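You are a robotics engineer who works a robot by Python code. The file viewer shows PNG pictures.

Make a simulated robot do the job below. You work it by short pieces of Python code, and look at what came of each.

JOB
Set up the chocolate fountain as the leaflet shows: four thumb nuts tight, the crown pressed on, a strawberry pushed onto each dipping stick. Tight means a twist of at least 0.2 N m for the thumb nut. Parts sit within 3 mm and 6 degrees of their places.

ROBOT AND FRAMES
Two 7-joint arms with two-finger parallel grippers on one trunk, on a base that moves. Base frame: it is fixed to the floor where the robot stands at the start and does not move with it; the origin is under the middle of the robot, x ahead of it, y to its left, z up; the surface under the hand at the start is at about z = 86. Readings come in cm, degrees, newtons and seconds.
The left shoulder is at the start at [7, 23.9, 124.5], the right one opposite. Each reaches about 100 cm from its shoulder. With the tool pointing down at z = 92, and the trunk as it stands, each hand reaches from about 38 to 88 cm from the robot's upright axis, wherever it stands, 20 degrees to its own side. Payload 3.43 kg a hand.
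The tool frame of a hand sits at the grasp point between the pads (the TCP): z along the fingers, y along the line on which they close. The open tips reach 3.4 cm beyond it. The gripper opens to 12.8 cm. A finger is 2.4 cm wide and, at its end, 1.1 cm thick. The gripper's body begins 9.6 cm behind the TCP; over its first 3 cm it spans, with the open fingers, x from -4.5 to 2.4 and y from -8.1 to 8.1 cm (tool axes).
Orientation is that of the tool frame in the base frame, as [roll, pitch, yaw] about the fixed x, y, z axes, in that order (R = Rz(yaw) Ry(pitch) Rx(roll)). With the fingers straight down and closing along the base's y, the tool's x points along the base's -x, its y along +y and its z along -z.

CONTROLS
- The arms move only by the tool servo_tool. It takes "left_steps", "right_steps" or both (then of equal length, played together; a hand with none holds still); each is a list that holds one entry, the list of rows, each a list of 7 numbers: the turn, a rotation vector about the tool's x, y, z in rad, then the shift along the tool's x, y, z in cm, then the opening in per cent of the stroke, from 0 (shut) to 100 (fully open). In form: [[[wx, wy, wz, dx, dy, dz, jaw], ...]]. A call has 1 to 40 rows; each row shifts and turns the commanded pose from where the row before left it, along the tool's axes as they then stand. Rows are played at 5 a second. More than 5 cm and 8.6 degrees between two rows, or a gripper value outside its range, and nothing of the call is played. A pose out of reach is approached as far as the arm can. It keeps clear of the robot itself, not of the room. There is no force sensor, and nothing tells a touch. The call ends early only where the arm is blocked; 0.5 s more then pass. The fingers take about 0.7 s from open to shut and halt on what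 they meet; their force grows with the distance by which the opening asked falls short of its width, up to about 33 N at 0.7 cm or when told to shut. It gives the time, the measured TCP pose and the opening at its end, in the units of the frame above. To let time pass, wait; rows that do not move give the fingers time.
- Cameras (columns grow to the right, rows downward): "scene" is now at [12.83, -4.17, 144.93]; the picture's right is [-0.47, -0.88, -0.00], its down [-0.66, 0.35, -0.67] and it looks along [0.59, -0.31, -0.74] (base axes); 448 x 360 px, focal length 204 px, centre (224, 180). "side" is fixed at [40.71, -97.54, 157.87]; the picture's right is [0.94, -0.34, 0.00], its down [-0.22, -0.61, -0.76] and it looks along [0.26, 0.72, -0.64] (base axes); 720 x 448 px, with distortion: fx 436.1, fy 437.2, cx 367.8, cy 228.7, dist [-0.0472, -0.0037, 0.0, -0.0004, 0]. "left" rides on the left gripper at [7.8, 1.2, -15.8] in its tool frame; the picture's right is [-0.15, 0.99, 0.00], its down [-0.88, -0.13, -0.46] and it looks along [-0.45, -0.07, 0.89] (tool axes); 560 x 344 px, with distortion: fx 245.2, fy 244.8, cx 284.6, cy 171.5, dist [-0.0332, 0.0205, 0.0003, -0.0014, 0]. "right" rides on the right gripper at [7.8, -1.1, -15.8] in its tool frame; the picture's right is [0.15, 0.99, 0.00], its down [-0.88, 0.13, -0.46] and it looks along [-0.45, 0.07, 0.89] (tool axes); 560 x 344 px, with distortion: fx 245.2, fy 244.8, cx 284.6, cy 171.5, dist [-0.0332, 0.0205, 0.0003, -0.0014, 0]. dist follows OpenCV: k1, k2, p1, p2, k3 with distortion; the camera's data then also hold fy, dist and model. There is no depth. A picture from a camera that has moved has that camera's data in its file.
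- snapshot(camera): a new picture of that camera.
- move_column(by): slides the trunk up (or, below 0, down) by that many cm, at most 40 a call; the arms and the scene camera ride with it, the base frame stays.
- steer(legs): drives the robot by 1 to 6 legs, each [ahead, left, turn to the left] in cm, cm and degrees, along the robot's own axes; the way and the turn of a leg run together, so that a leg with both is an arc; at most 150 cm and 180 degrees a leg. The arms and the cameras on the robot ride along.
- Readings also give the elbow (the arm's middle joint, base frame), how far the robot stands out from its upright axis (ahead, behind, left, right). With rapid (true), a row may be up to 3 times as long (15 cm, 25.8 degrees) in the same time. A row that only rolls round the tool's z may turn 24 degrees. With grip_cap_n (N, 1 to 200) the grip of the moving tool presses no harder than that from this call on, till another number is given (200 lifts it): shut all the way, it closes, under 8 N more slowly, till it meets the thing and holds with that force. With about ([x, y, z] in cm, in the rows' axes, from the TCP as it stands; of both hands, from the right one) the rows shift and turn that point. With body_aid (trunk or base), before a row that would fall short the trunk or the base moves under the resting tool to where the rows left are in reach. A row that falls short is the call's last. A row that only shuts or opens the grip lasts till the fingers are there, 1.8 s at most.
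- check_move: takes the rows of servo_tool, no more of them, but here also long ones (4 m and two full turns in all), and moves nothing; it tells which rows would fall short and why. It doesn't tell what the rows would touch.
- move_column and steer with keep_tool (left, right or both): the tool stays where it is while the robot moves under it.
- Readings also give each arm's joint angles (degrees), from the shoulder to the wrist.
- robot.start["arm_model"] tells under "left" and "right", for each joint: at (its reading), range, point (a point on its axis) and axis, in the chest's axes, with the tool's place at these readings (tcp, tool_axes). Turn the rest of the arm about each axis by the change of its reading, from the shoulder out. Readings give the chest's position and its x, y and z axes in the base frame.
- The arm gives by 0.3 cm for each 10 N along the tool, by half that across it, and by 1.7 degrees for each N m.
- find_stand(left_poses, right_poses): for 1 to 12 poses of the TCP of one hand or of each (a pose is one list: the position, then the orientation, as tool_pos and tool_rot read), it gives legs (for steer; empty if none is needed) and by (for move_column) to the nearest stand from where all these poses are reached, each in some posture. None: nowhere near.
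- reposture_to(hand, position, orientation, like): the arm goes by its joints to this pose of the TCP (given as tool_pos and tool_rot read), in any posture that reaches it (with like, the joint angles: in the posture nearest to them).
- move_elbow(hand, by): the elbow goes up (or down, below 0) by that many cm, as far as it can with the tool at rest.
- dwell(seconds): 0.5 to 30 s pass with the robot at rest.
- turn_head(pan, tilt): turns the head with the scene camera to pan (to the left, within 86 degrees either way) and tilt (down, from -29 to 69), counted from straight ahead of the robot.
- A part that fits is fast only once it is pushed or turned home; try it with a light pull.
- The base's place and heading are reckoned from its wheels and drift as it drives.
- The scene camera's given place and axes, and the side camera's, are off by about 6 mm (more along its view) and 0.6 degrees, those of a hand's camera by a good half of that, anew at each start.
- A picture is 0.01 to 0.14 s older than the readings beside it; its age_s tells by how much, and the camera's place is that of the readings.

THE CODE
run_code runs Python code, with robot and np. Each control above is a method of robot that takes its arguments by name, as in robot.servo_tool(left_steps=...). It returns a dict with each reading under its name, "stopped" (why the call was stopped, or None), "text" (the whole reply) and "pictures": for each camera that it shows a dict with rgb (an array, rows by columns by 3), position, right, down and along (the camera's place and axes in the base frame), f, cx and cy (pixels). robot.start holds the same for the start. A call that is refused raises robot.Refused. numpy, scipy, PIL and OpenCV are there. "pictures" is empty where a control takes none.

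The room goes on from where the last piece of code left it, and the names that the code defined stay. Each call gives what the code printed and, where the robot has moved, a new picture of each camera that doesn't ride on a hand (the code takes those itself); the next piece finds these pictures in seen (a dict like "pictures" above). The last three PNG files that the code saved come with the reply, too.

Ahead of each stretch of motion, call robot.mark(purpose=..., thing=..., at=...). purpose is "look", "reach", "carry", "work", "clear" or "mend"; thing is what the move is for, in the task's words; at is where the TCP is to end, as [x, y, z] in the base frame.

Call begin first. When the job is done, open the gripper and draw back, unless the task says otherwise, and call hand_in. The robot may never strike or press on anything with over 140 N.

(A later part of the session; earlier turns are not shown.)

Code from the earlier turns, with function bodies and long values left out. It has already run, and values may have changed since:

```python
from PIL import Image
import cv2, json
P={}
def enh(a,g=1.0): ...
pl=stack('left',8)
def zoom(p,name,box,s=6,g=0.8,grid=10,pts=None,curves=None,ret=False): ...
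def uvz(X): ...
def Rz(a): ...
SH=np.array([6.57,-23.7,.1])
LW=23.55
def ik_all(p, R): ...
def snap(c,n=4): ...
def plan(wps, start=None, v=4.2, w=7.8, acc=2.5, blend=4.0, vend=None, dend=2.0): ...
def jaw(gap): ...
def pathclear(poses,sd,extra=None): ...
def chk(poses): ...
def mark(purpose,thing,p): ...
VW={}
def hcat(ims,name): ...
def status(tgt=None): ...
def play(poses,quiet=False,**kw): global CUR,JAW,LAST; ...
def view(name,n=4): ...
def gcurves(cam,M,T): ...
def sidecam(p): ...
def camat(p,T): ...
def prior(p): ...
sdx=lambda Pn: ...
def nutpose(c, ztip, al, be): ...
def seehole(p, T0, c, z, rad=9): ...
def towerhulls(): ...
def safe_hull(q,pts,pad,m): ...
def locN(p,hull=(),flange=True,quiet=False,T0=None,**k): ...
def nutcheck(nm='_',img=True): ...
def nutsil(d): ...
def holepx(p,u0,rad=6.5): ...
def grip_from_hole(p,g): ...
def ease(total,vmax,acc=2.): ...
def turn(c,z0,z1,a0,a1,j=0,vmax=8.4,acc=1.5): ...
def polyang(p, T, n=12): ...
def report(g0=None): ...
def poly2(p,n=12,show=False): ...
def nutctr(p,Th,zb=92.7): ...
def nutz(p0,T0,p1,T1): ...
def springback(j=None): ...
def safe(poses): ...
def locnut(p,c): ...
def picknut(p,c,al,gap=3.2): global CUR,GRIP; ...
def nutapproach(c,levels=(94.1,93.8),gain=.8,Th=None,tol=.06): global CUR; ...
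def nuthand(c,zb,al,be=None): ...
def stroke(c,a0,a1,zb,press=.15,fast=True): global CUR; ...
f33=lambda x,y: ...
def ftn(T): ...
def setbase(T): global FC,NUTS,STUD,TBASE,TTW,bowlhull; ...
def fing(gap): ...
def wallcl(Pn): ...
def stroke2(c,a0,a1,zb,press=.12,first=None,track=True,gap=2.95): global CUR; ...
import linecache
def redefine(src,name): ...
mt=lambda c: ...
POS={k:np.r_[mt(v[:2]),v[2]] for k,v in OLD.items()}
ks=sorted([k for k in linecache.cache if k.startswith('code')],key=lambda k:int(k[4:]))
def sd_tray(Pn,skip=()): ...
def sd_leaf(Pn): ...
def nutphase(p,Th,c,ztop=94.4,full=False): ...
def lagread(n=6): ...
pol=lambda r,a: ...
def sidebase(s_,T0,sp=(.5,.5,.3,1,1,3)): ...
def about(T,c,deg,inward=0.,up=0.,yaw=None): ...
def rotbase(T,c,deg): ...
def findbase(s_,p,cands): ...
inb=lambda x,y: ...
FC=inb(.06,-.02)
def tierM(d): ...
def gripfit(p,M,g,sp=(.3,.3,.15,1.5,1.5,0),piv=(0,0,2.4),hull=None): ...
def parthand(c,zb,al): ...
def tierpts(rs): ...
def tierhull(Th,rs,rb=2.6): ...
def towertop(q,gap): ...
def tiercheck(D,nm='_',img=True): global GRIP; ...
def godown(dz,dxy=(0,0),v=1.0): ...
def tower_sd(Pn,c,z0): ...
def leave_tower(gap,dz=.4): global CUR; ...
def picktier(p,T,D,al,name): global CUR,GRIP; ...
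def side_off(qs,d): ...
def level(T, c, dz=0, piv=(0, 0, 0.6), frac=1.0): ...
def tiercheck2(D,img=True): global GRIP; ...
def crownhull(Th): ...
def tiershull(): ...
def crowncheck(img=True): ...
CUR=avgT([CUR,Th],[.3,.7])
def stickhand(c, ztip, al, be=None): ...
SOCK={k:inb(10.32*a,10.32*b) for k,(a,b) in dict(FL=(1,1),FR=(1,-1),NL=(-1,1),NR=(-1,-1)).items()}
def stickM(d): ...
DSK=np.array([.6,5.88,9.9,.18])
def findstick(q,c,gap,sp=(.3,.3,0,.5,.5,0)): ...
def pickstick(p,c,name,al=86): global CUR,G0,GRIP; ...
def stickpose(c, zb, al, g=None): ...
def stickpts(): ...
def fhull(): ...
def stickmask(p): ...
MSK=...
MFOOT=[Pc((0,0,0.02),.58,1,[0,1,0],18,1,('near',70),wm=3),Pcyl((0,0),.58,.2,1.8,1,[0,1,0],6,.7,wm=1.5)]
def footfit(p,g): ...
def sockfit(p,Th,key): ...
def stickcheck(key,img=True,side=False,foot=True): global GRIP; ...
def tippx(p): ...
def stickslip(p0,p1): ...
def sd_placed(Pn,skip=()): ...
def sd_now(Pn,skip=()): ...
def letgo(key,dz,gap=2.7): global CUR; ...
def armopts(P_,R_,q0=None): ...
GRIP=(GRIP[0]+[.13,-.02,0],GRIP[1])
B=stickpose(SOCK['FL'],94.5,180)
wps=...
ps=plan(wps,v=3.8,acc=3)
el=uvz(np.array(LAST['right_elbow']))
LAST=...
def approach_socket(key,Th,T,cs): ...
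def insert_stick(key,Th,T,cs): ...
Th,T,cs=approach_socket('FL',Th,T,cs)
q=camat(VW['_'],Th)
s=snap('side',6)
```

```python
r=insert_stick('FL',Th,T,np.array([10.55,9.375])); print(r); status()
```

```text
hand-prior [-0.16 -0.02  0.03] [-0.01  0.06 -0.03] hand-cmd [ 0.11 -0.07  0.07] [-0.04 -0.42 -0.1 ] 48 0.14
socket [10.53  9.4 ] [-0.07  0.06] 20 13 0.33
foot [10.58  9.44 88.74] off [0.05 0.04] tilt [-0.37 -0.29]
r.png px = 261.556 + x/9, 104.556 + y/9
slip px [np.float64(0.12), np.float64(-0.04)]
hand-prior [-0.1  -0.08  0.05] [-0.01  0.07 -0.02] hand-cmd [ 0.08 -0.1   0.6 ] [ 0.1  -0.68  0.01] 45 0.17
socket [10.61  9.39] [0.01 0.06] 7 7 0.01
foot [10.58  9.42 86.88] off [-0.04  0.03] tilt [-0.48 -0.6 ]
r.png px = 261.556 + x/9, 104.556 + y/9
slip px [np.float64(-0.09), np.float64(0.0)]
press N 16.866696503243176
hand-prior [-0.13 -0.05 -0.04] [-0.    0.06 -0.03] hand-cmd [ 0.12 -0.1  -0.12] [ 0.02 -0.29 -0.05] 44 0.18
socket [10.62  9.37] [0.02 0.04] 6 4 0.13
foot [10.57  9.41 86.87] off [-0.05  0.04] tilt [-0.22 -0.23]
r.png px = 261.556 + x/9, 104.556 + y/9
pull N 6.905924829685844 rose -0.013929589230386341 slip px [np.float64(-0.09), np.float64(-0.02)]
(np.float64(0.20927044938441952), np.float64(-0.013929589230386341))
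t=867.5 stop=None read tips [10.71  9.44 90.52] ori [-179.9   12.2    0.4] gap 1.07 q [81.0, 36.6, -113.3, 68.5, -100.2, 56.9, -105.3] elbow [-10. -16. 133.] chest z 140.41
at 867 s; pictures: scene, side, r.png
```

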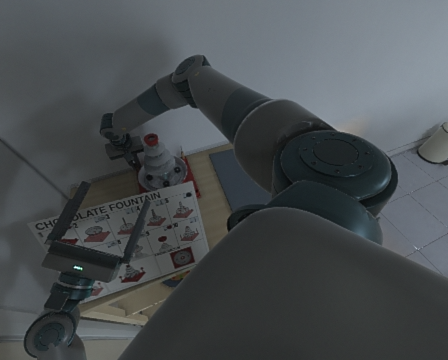

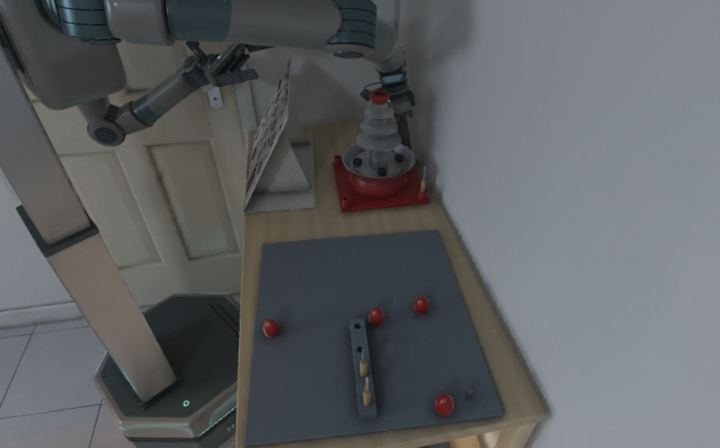

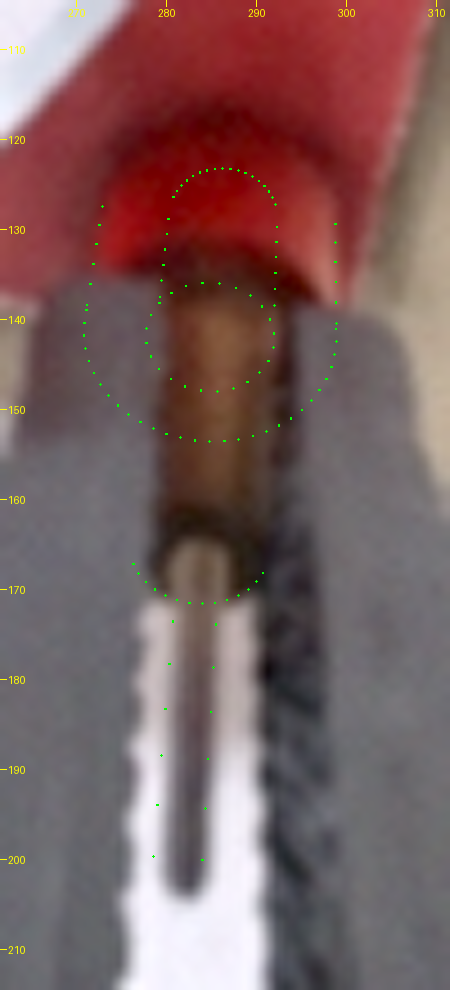

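```python
letgo('FL',-.2)
c3=POS['k3'][:2]+[-.2,.05]
wps=[(CUR[0]+[0,0,11.5],CUR[1],jaw(2.8),3),(*stickhand(np.array([9.8,-12]),102.5,172),jaw(2.8),7),(*stickhand(c3+[.5,4],102,88),jaw(3.4),3.5),(*stickhand(c3,97.1,86),jaw(3.4))]
ps=plan(wps); print(pathclear(ps,sd_now))
mark('reach','dipping stick',stickhand(c3,90.4,86)[0]); play(safe(ps))
p=view('p1',6); q=camat(p,prior(p)); T=findstick(q,c3,p['gap'],sp=(.3,.3,0,0,0,0))
zoom(q,'r.png',(250,80,320,200),7,curves=gcurves(q,stickM(DSK),T),g=.7)
```

```text
hand-prior [-0.18 -0.03 -0.03] [-0.01  0.07 -0.04] hand-cmd [ 0.07 -0.05  0.06] [ 0.03 -0.21 -0.1 ] 44 0.23
stick rests [10.62  9.36 86.78] [ 0.43 -1.11  0.  ] 14 8 0.31
s.png px = 254.562 + x/8, 109.562 + y/8
[ 0.6  1.   1.6  2.8  2.8  2.9  2.9  3.1  3.7  4.9  6.5  8.1  9.3 10.7 12.1 13.6 12.7 11.8 11.5  9.1  6.7  4.   1.9  1.4]
t=873.9 stop=None read tips [-15.38 -61.57  96.92] ori [86.  12.   0.2] gap 3.4 q [99.6, 121.7, -119.6, 97.8, -110.3, 73.7, -68.3] elbow [-46. -60. 136.] chest z 140.79
   read-cmd [-0.09 -0.27 -0.18] rot [ 0.01  0.2  -0.04] | cam-cmd [-0.2  -0.29 -0.03] rot [-0.08  0.14  0.03]
stick [-15.38 -61.23  91.5 ] [0. 0. 0.] 33 30 0.15
r.png px = 249.571 + x/7, 79.5714 + y/7
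at 874 s; pictures: scene, side, s.png, r.png
```

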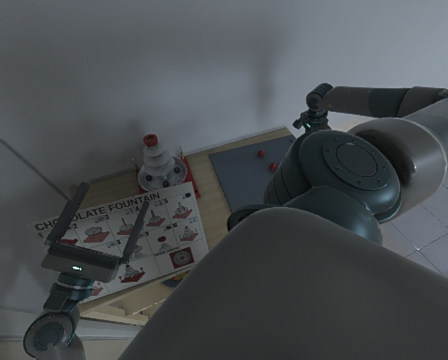

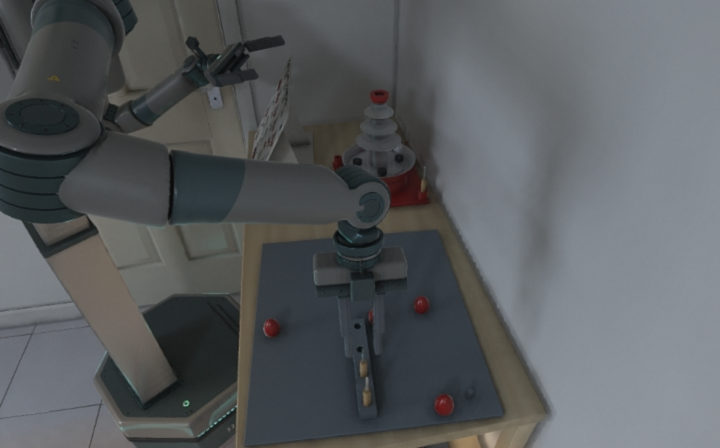

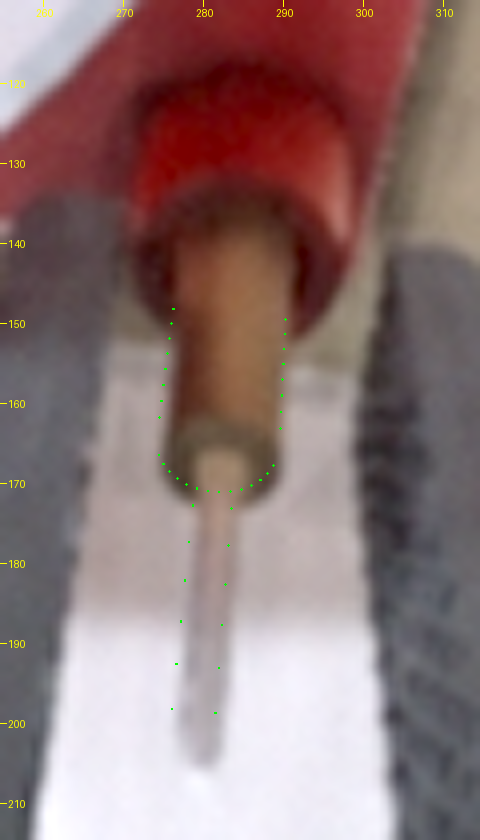

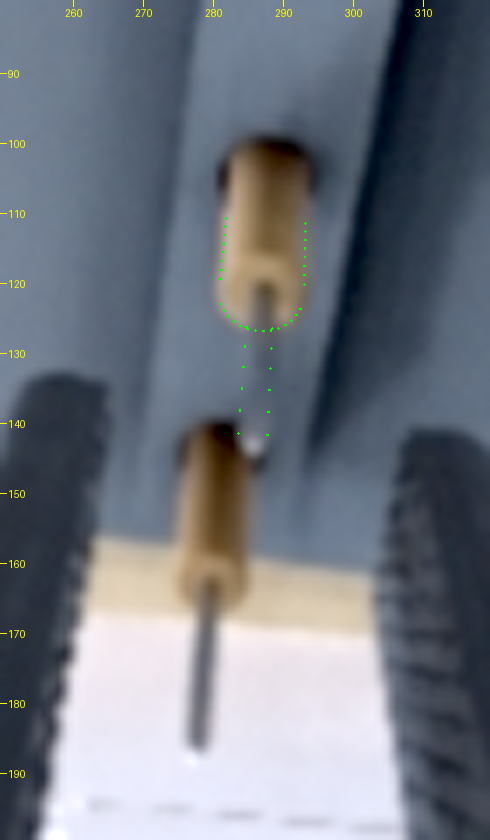

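```python
pickstick(VW['p1'],T[0][:2]+[0,.08],'k3')
GRIP=(GRIP[0]+[.1,0,0],GRIP[1]); B=stickpose(SOCK['NL'],91.3,88)
wps=[(CUR[0]+[0,0,3.2],CUR[1],0,.5),(CUR[0]+[.3,2,9],CUR[1],0,4),(*stickpose(np.array([-11.8,-14]),97.5,88),0,6),(*stickpose(SOCK['NL']+[-1.2,-1],97,88),0,4),(B[0]+[0,0,1.5],B[1],0,1.2),(*B,0)]
ps=plan(wps,v=3.8,acc=3); print(pathclear([(a,b,jaw(1.1)) for a,b,_ in ps],sd_now,stickpts())); armopts(*stickpose(SOCK['NL'],86.7,88)); chk(ps)
```

```text
[3.7 3.7 3.3 2.1 0.9 0.5]
t=875.9 stop=None read tips [-15.19 -61.15  90.32] ori [86.2 12.3  0.1] gap 2.51 q [104.2, 118.6, -132.4, 93.2, -112.3, 65.3, -65.5] elbow [-44. -59. 134.] chest z 140.38
   read-cmd [ 0.21  0.28 -0.04] rot [-0.29  0.12  0.18] | cam-cmd [0.15 0.23 0.12] rot [-0.22  0.13  0.04]
stick [-15.2  -61.28  91.5 ] [-0.08 -0.25  0.  ] 33 30 0.14
handle in tool [-0.33  0.03  2.34]
s.png px = 254.556 + x/9, 109.556 + y/9
t=877.0 stop=None read tips [-15.24 -61.15  90.45] ori [86.1 12.2  0.2] gap 1.07 q [104.0, 118.4, -132.4, 93.1, -112.1, 65.4, -65.6] elbow [-44. -59. 134.] chest z 140.38
   read-cmd [0.16 0.28 0.09] rot [-0.19  0.21  0.06] | cam-cmd [0.04 0.3  0.09] rot [-0.22  0.38 -0.01]
gap 1.07
r.png px = 254.556 + x/9, 109.556 + y/9
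[-1.3 -0.3  2.8  5.5  6.   6.1  6.   7.1  9.4 12.3 12.7 10.4  9.   7.8  5.1  4.1  3.9  2.4  2.5  3.   3.1  2.9  3.3  3.6  3.2]
[  97.   21. -144.   90.  -77.   51.    5.] [-11.  -6. 143.] forearm axis to tower 16.2 to leaflet 11.6
[  95.   24. -140.   90.  -81.   55.    6.] [-11.  -8. 141.] forearm axis to tower 15.9 to leaflet 11.6
[  93.   26. -135.   90.  -84.   59.    7.] [-10.  -9. 140.] forearm axis to tower 15.5 to leaflet 11.6
[  90.   28. -130.   90.  -87.   62.    7.] [-10. -10. 138.] forearm axis to tower 15.0 to leaflet 11.6
[  87.   30. -124.   90.  -91.   66.    7.] [-10. -12. 137.] forearm axis to tower 14.5 to leaflet 11.6
[  84.   32. -119.   90.  -94.   70.    7.] [-10. -13. 135.] forearm axis to tower 14.0 to leaflet 11.6
[  81.   33. -113.   90.  -97.   74.    6.] [-10. -14. 133.] forearm axis to tower 13.5 to leaflet 11.6
[  77.   34. -107.   90. -100.   78.    6.] [-10. -15. 131.] forearm axis to tower 13.0 to leaflet 11.6
[  73.   35. -101.   90. -103.   82.    5.] [-11. -16. 129.] forearm axis to tower 12.5 to leaflet 11.6
[  70.   36.  -95.   90. -106.   85.    4.] [-11. -16. 128.] forearm axis to tower 12.1 to leaflet 11.6
[  66.   36.  -89.   90. -109.   89.    3.] [-12. -17. 126.] forearm axis to tower 11.7 to leaflet 11.6
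[  62.   35.  -83.   90. -112.   93.    2.] [-13. -17. 124.] forearm axis to tower 11.4 to leaflet 11.6
[  58.   35.  -77.   90. -115.   96.    0.] [-14. -18. 122.] forearm axis to tower 11.1 to leaflet 11.6
[  55.   34.  -71.   90. -119.  100.   -2.] [-15. -18. 120.] forearm axis to tower 11.0 to leaflet 11.3
[  51.   33.  -65.   90. -122.  103.   -4.] [-16. -18. 118.] forearm axis to tower 11.0 to leaflet 9.8
25 rows: every row is in reach
at 877 s; pictures: scene, side, s.png, r.png
```

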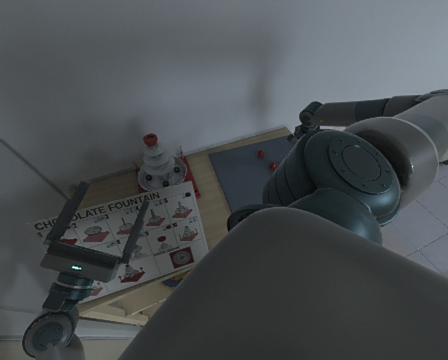

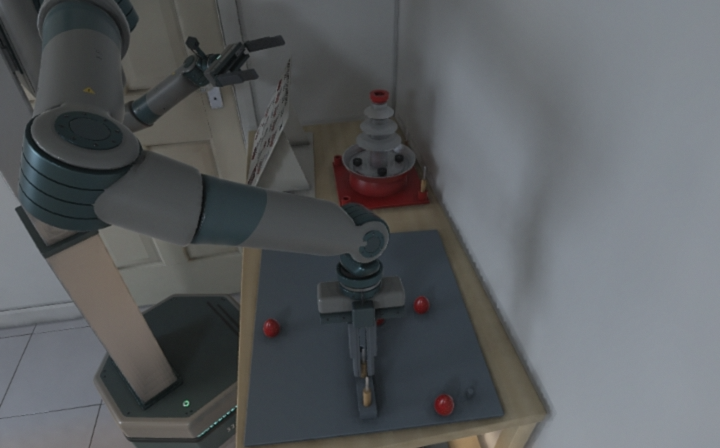

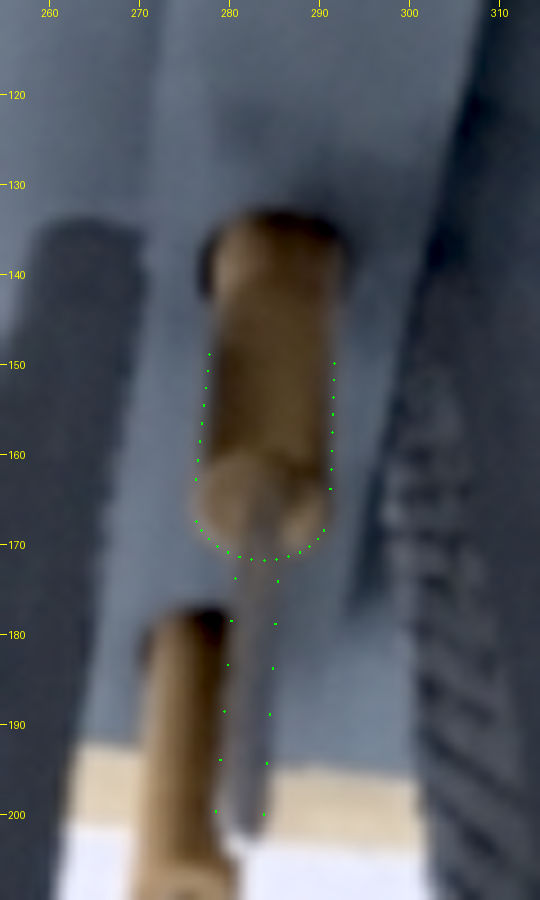

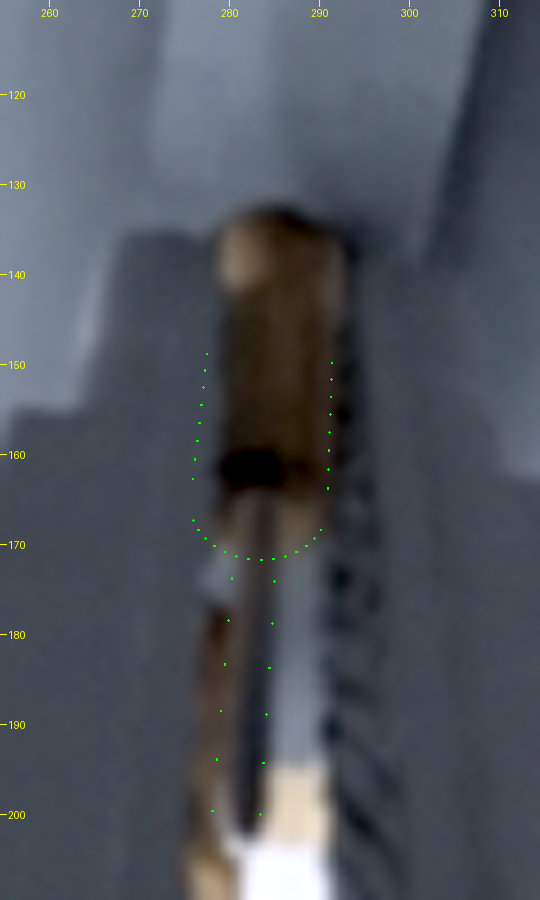

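```python
GRIP=(GRIP[0]+[0,0,-.06],GRIP[1])
mark('carry','dipping stick',stickpose(SOCK['NL'],86.9,88)[0]); play(safe(ps))
Th,T,cs=stickcheck('NL',img=False)
godown(89.6-T[0][2],cs-T[0][:2],v=.6); Th,T,cs=stickcheck('NL',side=True)
q=camat(VW['_'],Th); zoom(q,'r.png',(262,105,312,160),14,curves=gcurves(q,MFOOT,T)+gcurves(q,MSK,(np.r_[cs,0],np.eye(3))),g=.7)
```

```text
t=882.5 stop=None read tips [-10.04  10.48  95.18] ori [88.1 12.3  0.6] gap 1.07 q [86.9, 33.8, -115.0, 94.0, -92.5, 75.7, 8.1] elbow [ -9. -14. 137.] chest z 140.33
   read-cmd [ 0.    0.42 -0.04] rot [-0.09  0.23 -0.03] | cam-cmd [-0.    0.31 -0.04] rot [-0.25  0.31  0.07]
hand-prior [0.12 0.03 0.05] [-0.07 -0.05 -0.11] hand-cmd [0.12 0.39 0.01] [-0.23  0.23 -0.09] 111 0.36
foot in tool [0.85 0.   7.17] 30 24 0.13
socket [-10.08  10.07] [-0.05  0.  ] 40 26 0.37
foot [-9.96 10.47 91.36] off [0.12 0.4 ] tilt [-0.23  0.23]
hand-prior [ 0.03  0.   -0.02] [-0.    0.03 -0.06] hand-cmd [0.17 0.27 0.11] [-0.14  0.23 -0.03] 89 0.33
foot in tool [ 0.84 -0.01  7.17] 30 23 0.06
socket [-10.08  10.09] [-0.05  0.02] 16 12 0.24
foot [-10.04   9.95  89.7 ] off [ 0.04 -0.13] tilt [-0.14  0.23]
r.png px = 261.556 + x/9, 104.556 + y/9
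s.png px = 321.523 + x/22, 133.523 + y/22
r.png px = 261.536 + x/14, 104.536 + y/14
at 884 s; pictures: scene, side, s.png, r.png
```

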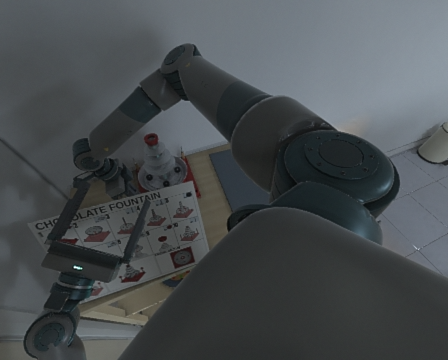

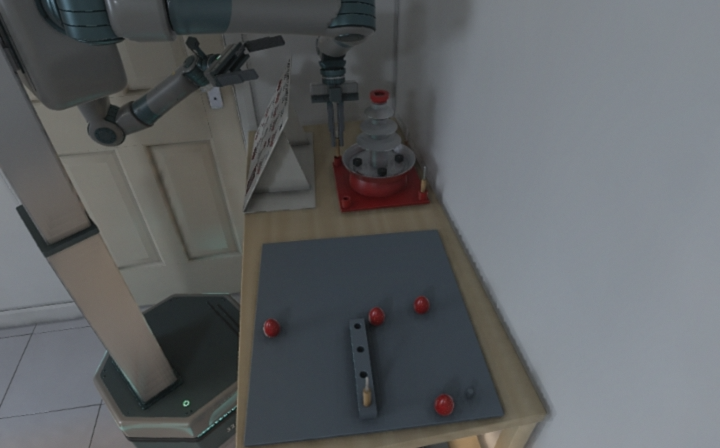

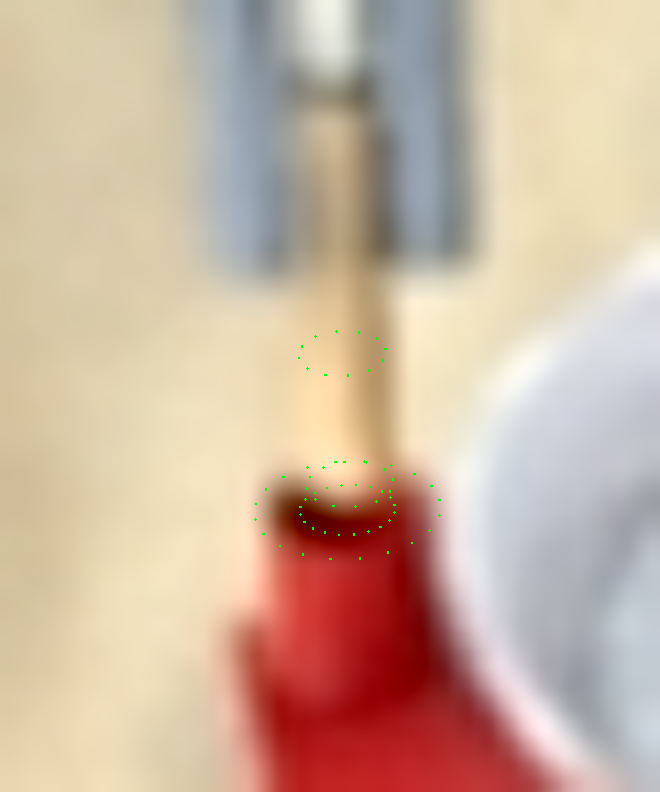

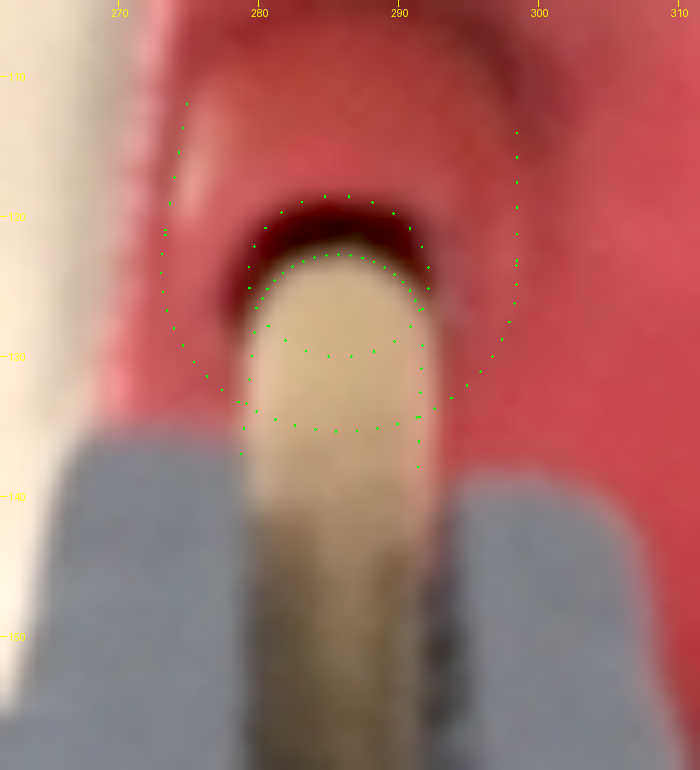

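```python
r=insert_stick('NL',Th,T,np.array([-10.07,10.07])); print(r); status()
```

```text
hand-prior [ 0.06 -0.08 -0.01] [-0.01  0.04  0.02] hand-cmd [0.16 0.17 0.02] [-0.14  0.33  0.02] 75 0.28
socket [-10.05  10.06] [-0.03 -0.01] 12 8 0.15
foot [-10.08   9.96  88.66] off [-0.03 -0.1 ] tilt [-0.14  0.33]
r.png px = 261.556 + x/9, 104.556 + y/9
slip px [np.float64(-0.04), np.float64(-0.02)]
hand-prior [-0.01  0.04 -0.  ] [-0.06  0.08  0.04] hand-cmd [0.04 0.3  0.61] [-0.22  0.02  0.05] 64 0.39
socket [-10.09  10.08] [-0.07  0.  ] 4 4 0.12
foot [-10.17  10.08  86.94] off [-0.08 -0.  ] tilt [-0.22  0.03]
r.png px = 261.556 + x/9, 104.556 + y/9
slip px [np.float64(-0.05), np.float64(0.0)]
press N 16.68101169673983
hand-prior [-0.01  0.   -0.01] [-0.02  0.04  0.01] hand-cmd [ 0.04  0.24 -0.  ] [-0.1   0.04  0.02] 66 0.34
socket [-10.06  10.07] [-0.04  0.  ] 3 3 0.01
foot [-10.17  10.03  87.03] off [-0.11 -0.04] tilt [-0.1   0.04]
r.png px = 261.556 + x/9, 104.556 + y/9
pull N 3.5695908930314033 rose 0.09031747016901193 slip px [np.float64(-0.01), np.float64(-0.03)]
(np.float64(0.10816942100095162), np.float64(0.09031747016901193))
t=887.9 stop=None read tips [-10.02  10.01  90.87] ori [88.1 12.3  0.4] gap 1.07 q [82.9, 33.1, -115.6, 91.6, -95.6, 72.8, 8.1] elbow [-10. -14. 134.] chest z 140.38
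at 888 s; pictures: scene, side, r.png
```

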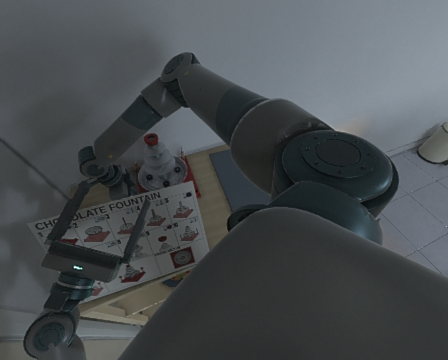

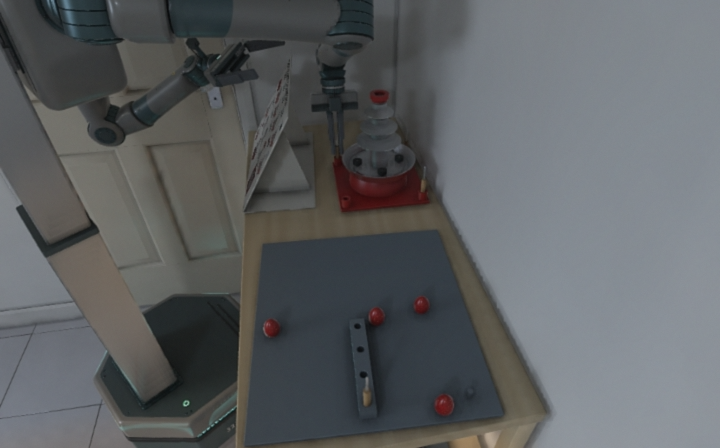

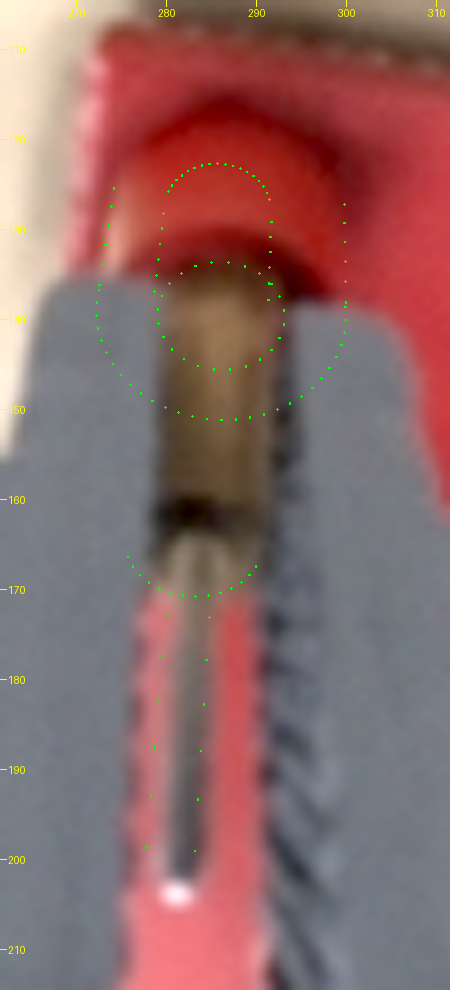

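```python
pb=VW['_']; godown(.2,v=.3); Th,T,_=stickcheck('NL',foot=False); print('slip',stickslip(pb,VW['_']))
hcat([zoom(p_,'',(262,100,312,160),12,ret=True,g=.7) for p_ in (pb,VW['_'])],'s.png')
```

```text
hand-prior [-0.03 -0.03  0.01] [ 0.01  0.02 -0.01] hand-cmd [ 0.07  0.23 -0.01] [-0.06  0.09 -0.02] 60 0.21
socket [-10.04  10.07] [-0.02  0.  ] 4 4 0.09
foot [-10.14  10.02  87.22] off [-0.1  -0.05] tilt [-0.06  0.09]
r.png px = 261.556 + x/9, 104.556 + y/9
slip [np.float64(-0.07), np.float64(0.03)]
at 889 s; pictures: scene, side, r.png, s.png
```

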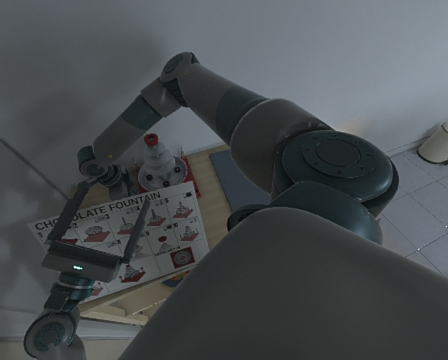

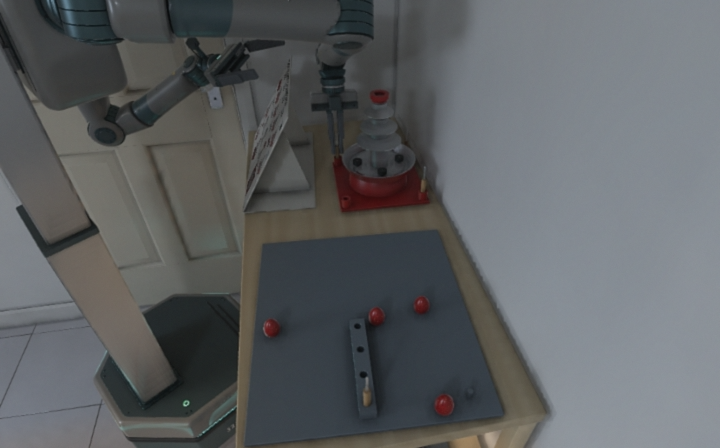

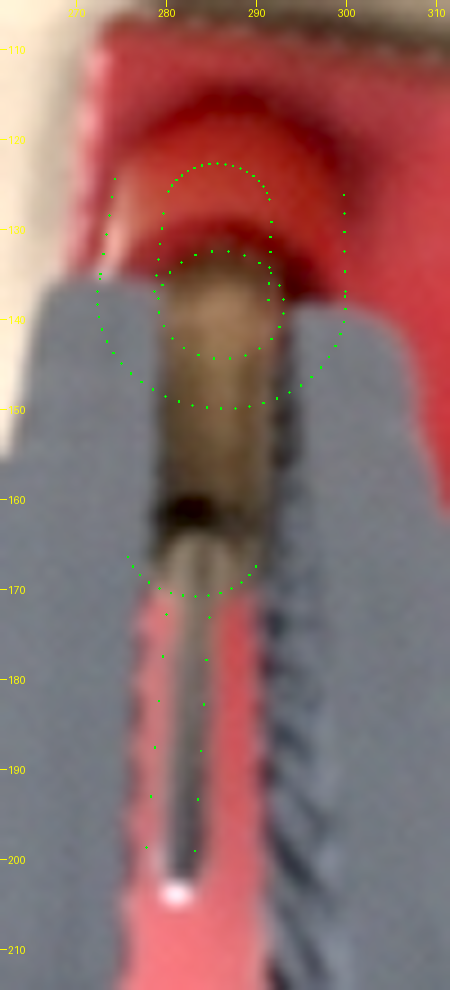

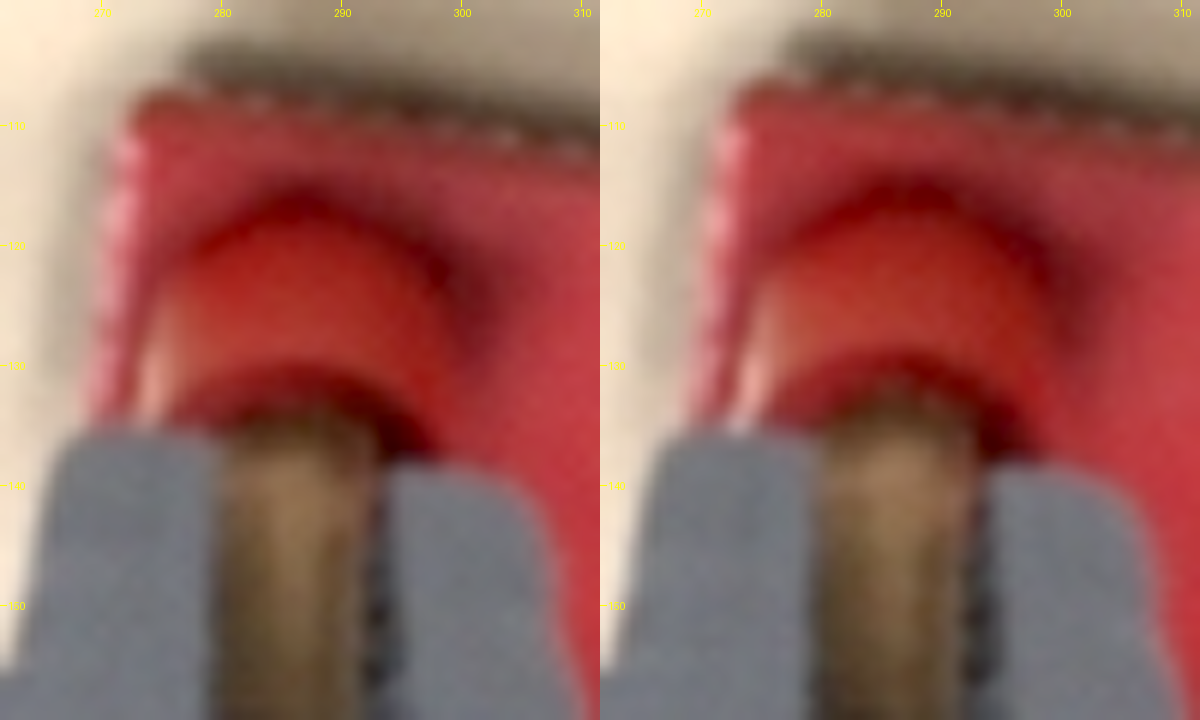

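```python
base=-.01; d1=86.95-T[0][2]
play([(CUR[0]+[.07,.04,z],CUR[1],0) for z in (d1*.6,d1-.15,d1-.45,d1-.72,d1-.9,d1-.9)],quiet=True,grip_cap_n=200); Th,T,_=stickcheck('NL',foot=False,img=False); pc=VW['_']; print('slip',stickslip(pb,pc))
z1=T[0][2]; df=(Th[0]-CUR[0])[2]-base; print('press N',df*33)
godown(df+.24,v=.35); Th,T,_=stickcheck('NL',foot=False,img=False); pull=base-(Th[0]-CUR[0])[2]; print('pull N',pull*33,'rose',T[0][2]-z1,'slip px',stickslip(pc,VW['_']))
hcat([zoom(p_,'',(262,100,312,215),7,ret=True,g=.7) for p_ in (pb,pc,VW['_'])],'s.png')
```

```text
hand-prior [0.1  0.02 0.12] [-0.04  0.01  0.04] hand-cmd [0.03 0.31 0.77] [-0.11  0.16 -0.07] 59 0.23
socket [-10.09  10.07] [-0.06 -0.  ] 4 3 0.12
foot [-10.13  10.14  86.84] off [-0.05  0.07] tilt [-0.11  0.17]
slip [np.float64(1.23), np.float64(1.28)]
press N 25.786396494582693
hand-prior [ 0.07  0.01 -0.01] [-0.04  0.06 -0.01] hand-cmd [0.02 0.31 0.04] [0.04 0.23 0.07] 61 0.29
socket [-10.11  10.06] [-0.08 -0.01] 5 4 0.15
foot [-10.14  10.16  87.12] off [-0.04  0.09] tilt [0.05 0.23]
pull N -1.5232363899035324 rose 0.2844172852257145 slip px [np.float64(0.41), np.float64(0.63)]
at 892 s; pictures: scene, side, s.png
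```

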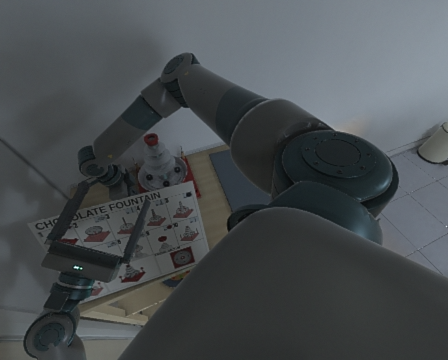

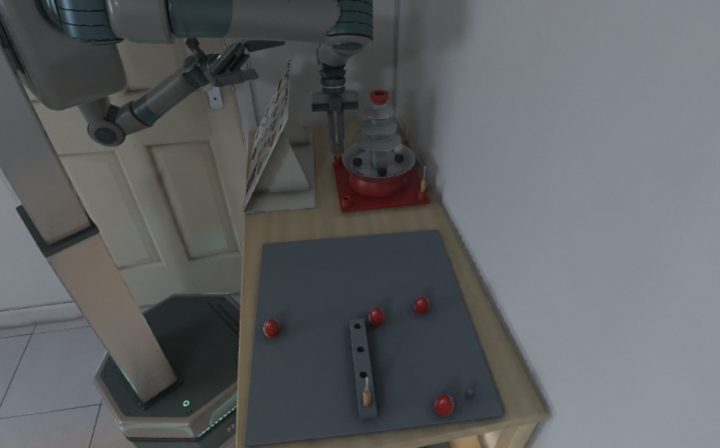

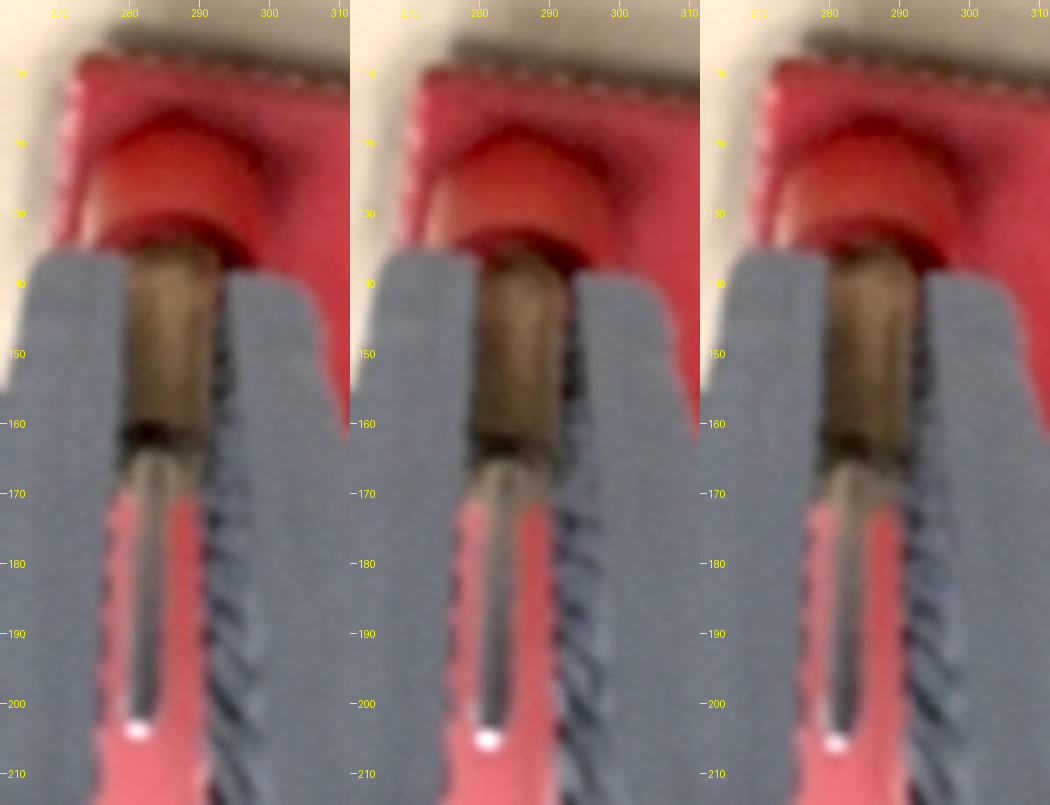

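```python
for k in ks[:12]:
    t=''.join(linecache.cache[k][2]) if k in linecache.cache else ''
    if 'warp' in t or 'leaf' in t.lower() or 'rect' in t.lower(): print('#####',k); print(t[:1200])
pl_=snap('left',8); Image.fromarray(np.clip(pl_['rgb']*1.3,0,255).astype(np.uint8)).resize((1400,860),Image.LANCZOS).save('s.png')
print(pl['cam'],pl['position'],pl['rd']['time'] if 'rd' in pl else '')
Image.fromarray(np.clip(pl['rgb']*1.3,0,255).astype(np.uint8)).resize((1400,860),Image.LANCZOS).save('r.png')
```

```text
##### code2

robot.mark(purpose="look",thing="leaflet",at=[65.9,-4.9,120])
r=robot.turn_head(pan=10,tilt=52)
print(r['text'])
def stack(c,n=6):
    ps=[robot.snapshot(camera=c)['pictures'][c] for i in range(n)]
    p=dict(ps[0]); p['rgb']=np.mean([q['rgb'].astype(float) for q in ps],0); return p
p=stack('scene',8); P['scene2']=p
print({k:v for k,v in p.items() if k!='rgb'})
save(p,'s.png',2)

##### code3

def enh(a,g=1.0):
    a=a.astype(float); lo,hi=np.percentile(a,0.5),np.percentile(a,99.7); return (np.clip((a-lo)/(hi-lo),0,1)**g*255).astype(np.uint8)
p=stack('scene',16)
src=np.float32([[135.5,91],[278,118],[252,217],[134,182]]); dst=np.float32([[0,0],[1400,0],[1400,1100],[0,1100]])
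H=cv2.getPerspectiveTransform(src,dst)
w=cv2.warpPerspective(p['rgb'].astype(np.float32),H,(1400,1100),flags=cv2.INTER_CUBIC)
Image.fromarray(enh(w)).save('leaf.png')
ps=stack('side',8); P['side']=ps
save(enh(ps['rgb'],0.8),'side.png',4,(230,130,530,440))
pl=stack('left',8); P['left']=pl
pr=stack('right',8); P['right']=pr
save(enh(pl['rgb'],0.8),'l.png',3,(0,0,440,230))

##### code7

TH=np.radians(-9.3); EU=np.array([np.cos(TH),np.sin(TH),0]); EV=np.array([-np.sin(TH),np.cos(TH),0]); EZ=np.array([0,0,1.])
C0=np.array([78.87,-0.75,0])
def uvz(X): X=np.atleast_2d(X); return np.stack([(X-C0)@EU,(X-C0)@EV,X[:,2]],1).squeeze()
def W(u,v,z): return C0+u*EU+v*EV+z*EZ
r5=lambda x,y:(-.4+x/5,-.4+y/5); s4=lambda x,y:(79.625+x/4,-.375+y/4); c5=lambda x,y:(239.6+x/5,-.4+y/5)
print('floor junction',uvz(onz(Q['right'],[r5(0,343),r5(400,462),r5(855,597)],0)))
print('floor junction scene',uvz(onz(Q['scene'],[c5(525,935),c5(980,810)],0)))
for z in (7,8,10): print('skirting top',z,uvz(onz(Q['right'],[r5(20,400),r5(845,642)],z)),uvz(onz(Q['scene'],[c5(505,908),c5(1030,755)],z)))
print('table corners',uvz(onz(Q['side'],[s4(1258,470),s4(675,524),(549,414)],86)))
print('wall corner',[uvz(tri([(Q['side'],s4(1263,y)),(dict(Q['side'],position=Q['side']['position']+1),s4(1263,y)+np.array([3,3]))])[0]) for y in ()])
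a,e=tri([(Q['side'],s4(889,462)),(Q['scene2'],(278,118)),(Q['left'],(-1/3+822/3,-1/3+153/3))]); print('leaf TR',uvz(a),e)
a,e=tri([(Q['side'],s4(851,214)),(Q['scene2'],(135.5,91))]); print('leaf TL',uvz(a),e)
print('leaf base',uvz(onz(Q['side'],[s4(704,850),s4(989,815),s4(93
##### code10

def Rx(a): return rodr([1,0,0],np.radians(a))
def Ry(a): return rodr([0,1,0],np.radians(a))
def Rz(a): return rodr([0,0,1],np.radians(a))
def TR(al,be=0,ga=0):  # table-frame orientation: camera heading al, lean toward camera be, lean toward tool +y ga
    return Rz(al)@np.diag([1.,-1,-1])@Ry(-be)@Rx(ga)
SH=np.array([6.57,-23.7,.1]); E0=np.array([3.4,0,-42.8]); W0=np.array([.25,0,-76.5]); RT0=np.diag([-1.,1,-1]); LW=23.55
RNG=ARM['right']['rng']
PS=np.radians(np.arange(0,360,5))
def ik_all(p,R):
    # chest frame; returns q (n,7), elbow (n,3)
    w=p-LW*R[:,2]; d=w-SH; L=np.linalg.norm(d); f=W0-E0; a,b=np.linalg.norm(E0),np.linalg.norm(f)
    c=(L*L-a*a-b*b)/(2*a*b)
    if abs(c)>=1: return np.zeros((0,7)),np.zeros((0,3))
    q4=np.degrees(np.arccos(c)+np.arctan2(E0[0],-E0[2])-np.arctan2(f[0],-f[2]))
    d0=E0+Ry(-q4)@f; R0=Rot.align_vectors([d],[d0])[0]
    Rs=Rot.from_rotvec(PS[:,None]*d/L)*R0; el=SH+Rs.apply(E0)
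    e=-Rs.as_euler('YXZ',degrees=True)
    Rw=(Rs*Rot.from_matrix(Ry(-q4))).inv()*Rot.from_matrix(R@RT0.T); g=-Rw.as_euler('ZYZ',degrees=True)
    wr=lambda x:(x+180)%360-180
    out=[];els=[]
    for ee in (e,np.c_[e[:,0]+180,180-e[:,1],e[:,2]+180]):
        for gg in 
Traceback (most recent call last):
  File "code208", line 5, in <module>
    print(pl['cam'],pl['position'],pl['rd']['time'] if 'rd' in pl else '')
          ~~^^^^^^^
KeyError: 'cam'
at 892 s; pictures: s.png
```

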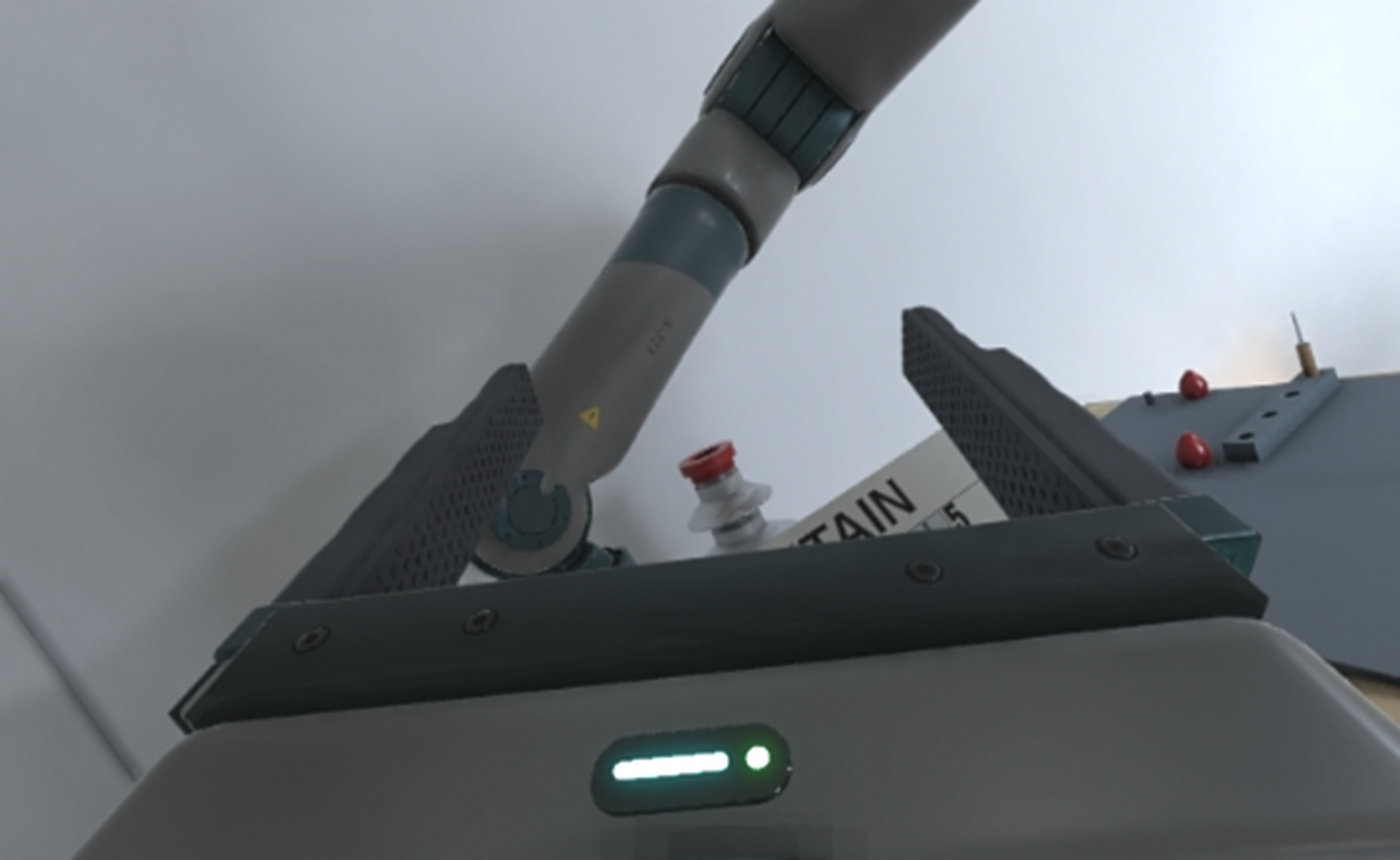

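```python
pp=P['scene2']
src=np.float32([[135.5,91],[278,118],[252,217],[134,182]]); dst=np.float32([[0,0],[1400,0],[1400,1100],[0,1100]])
w=cv2.warpPerspective(pp['rgb'].astype(np.float32),cv2.getPerspectiveTransform(src,dst),(1400,1100),flags=cv2.INTER_CUBIC); Image.fromarray(enh(w)).save('r.png')
sc=snap('scene',20); zoom(sc,'s.png',(70,175,215,290),10,g=.9,grid=0)
zoom(P['left'],'t.png',(0,0,440,230),3,g=.8,grid=0)
```

```text
s.png px = 69.55 + x/10, 174.55 + y/10
t.png px = -0.333333 + x/3, -0.333333 + y/3
at 892 s; pictures: r.png, s.png, t.png
```

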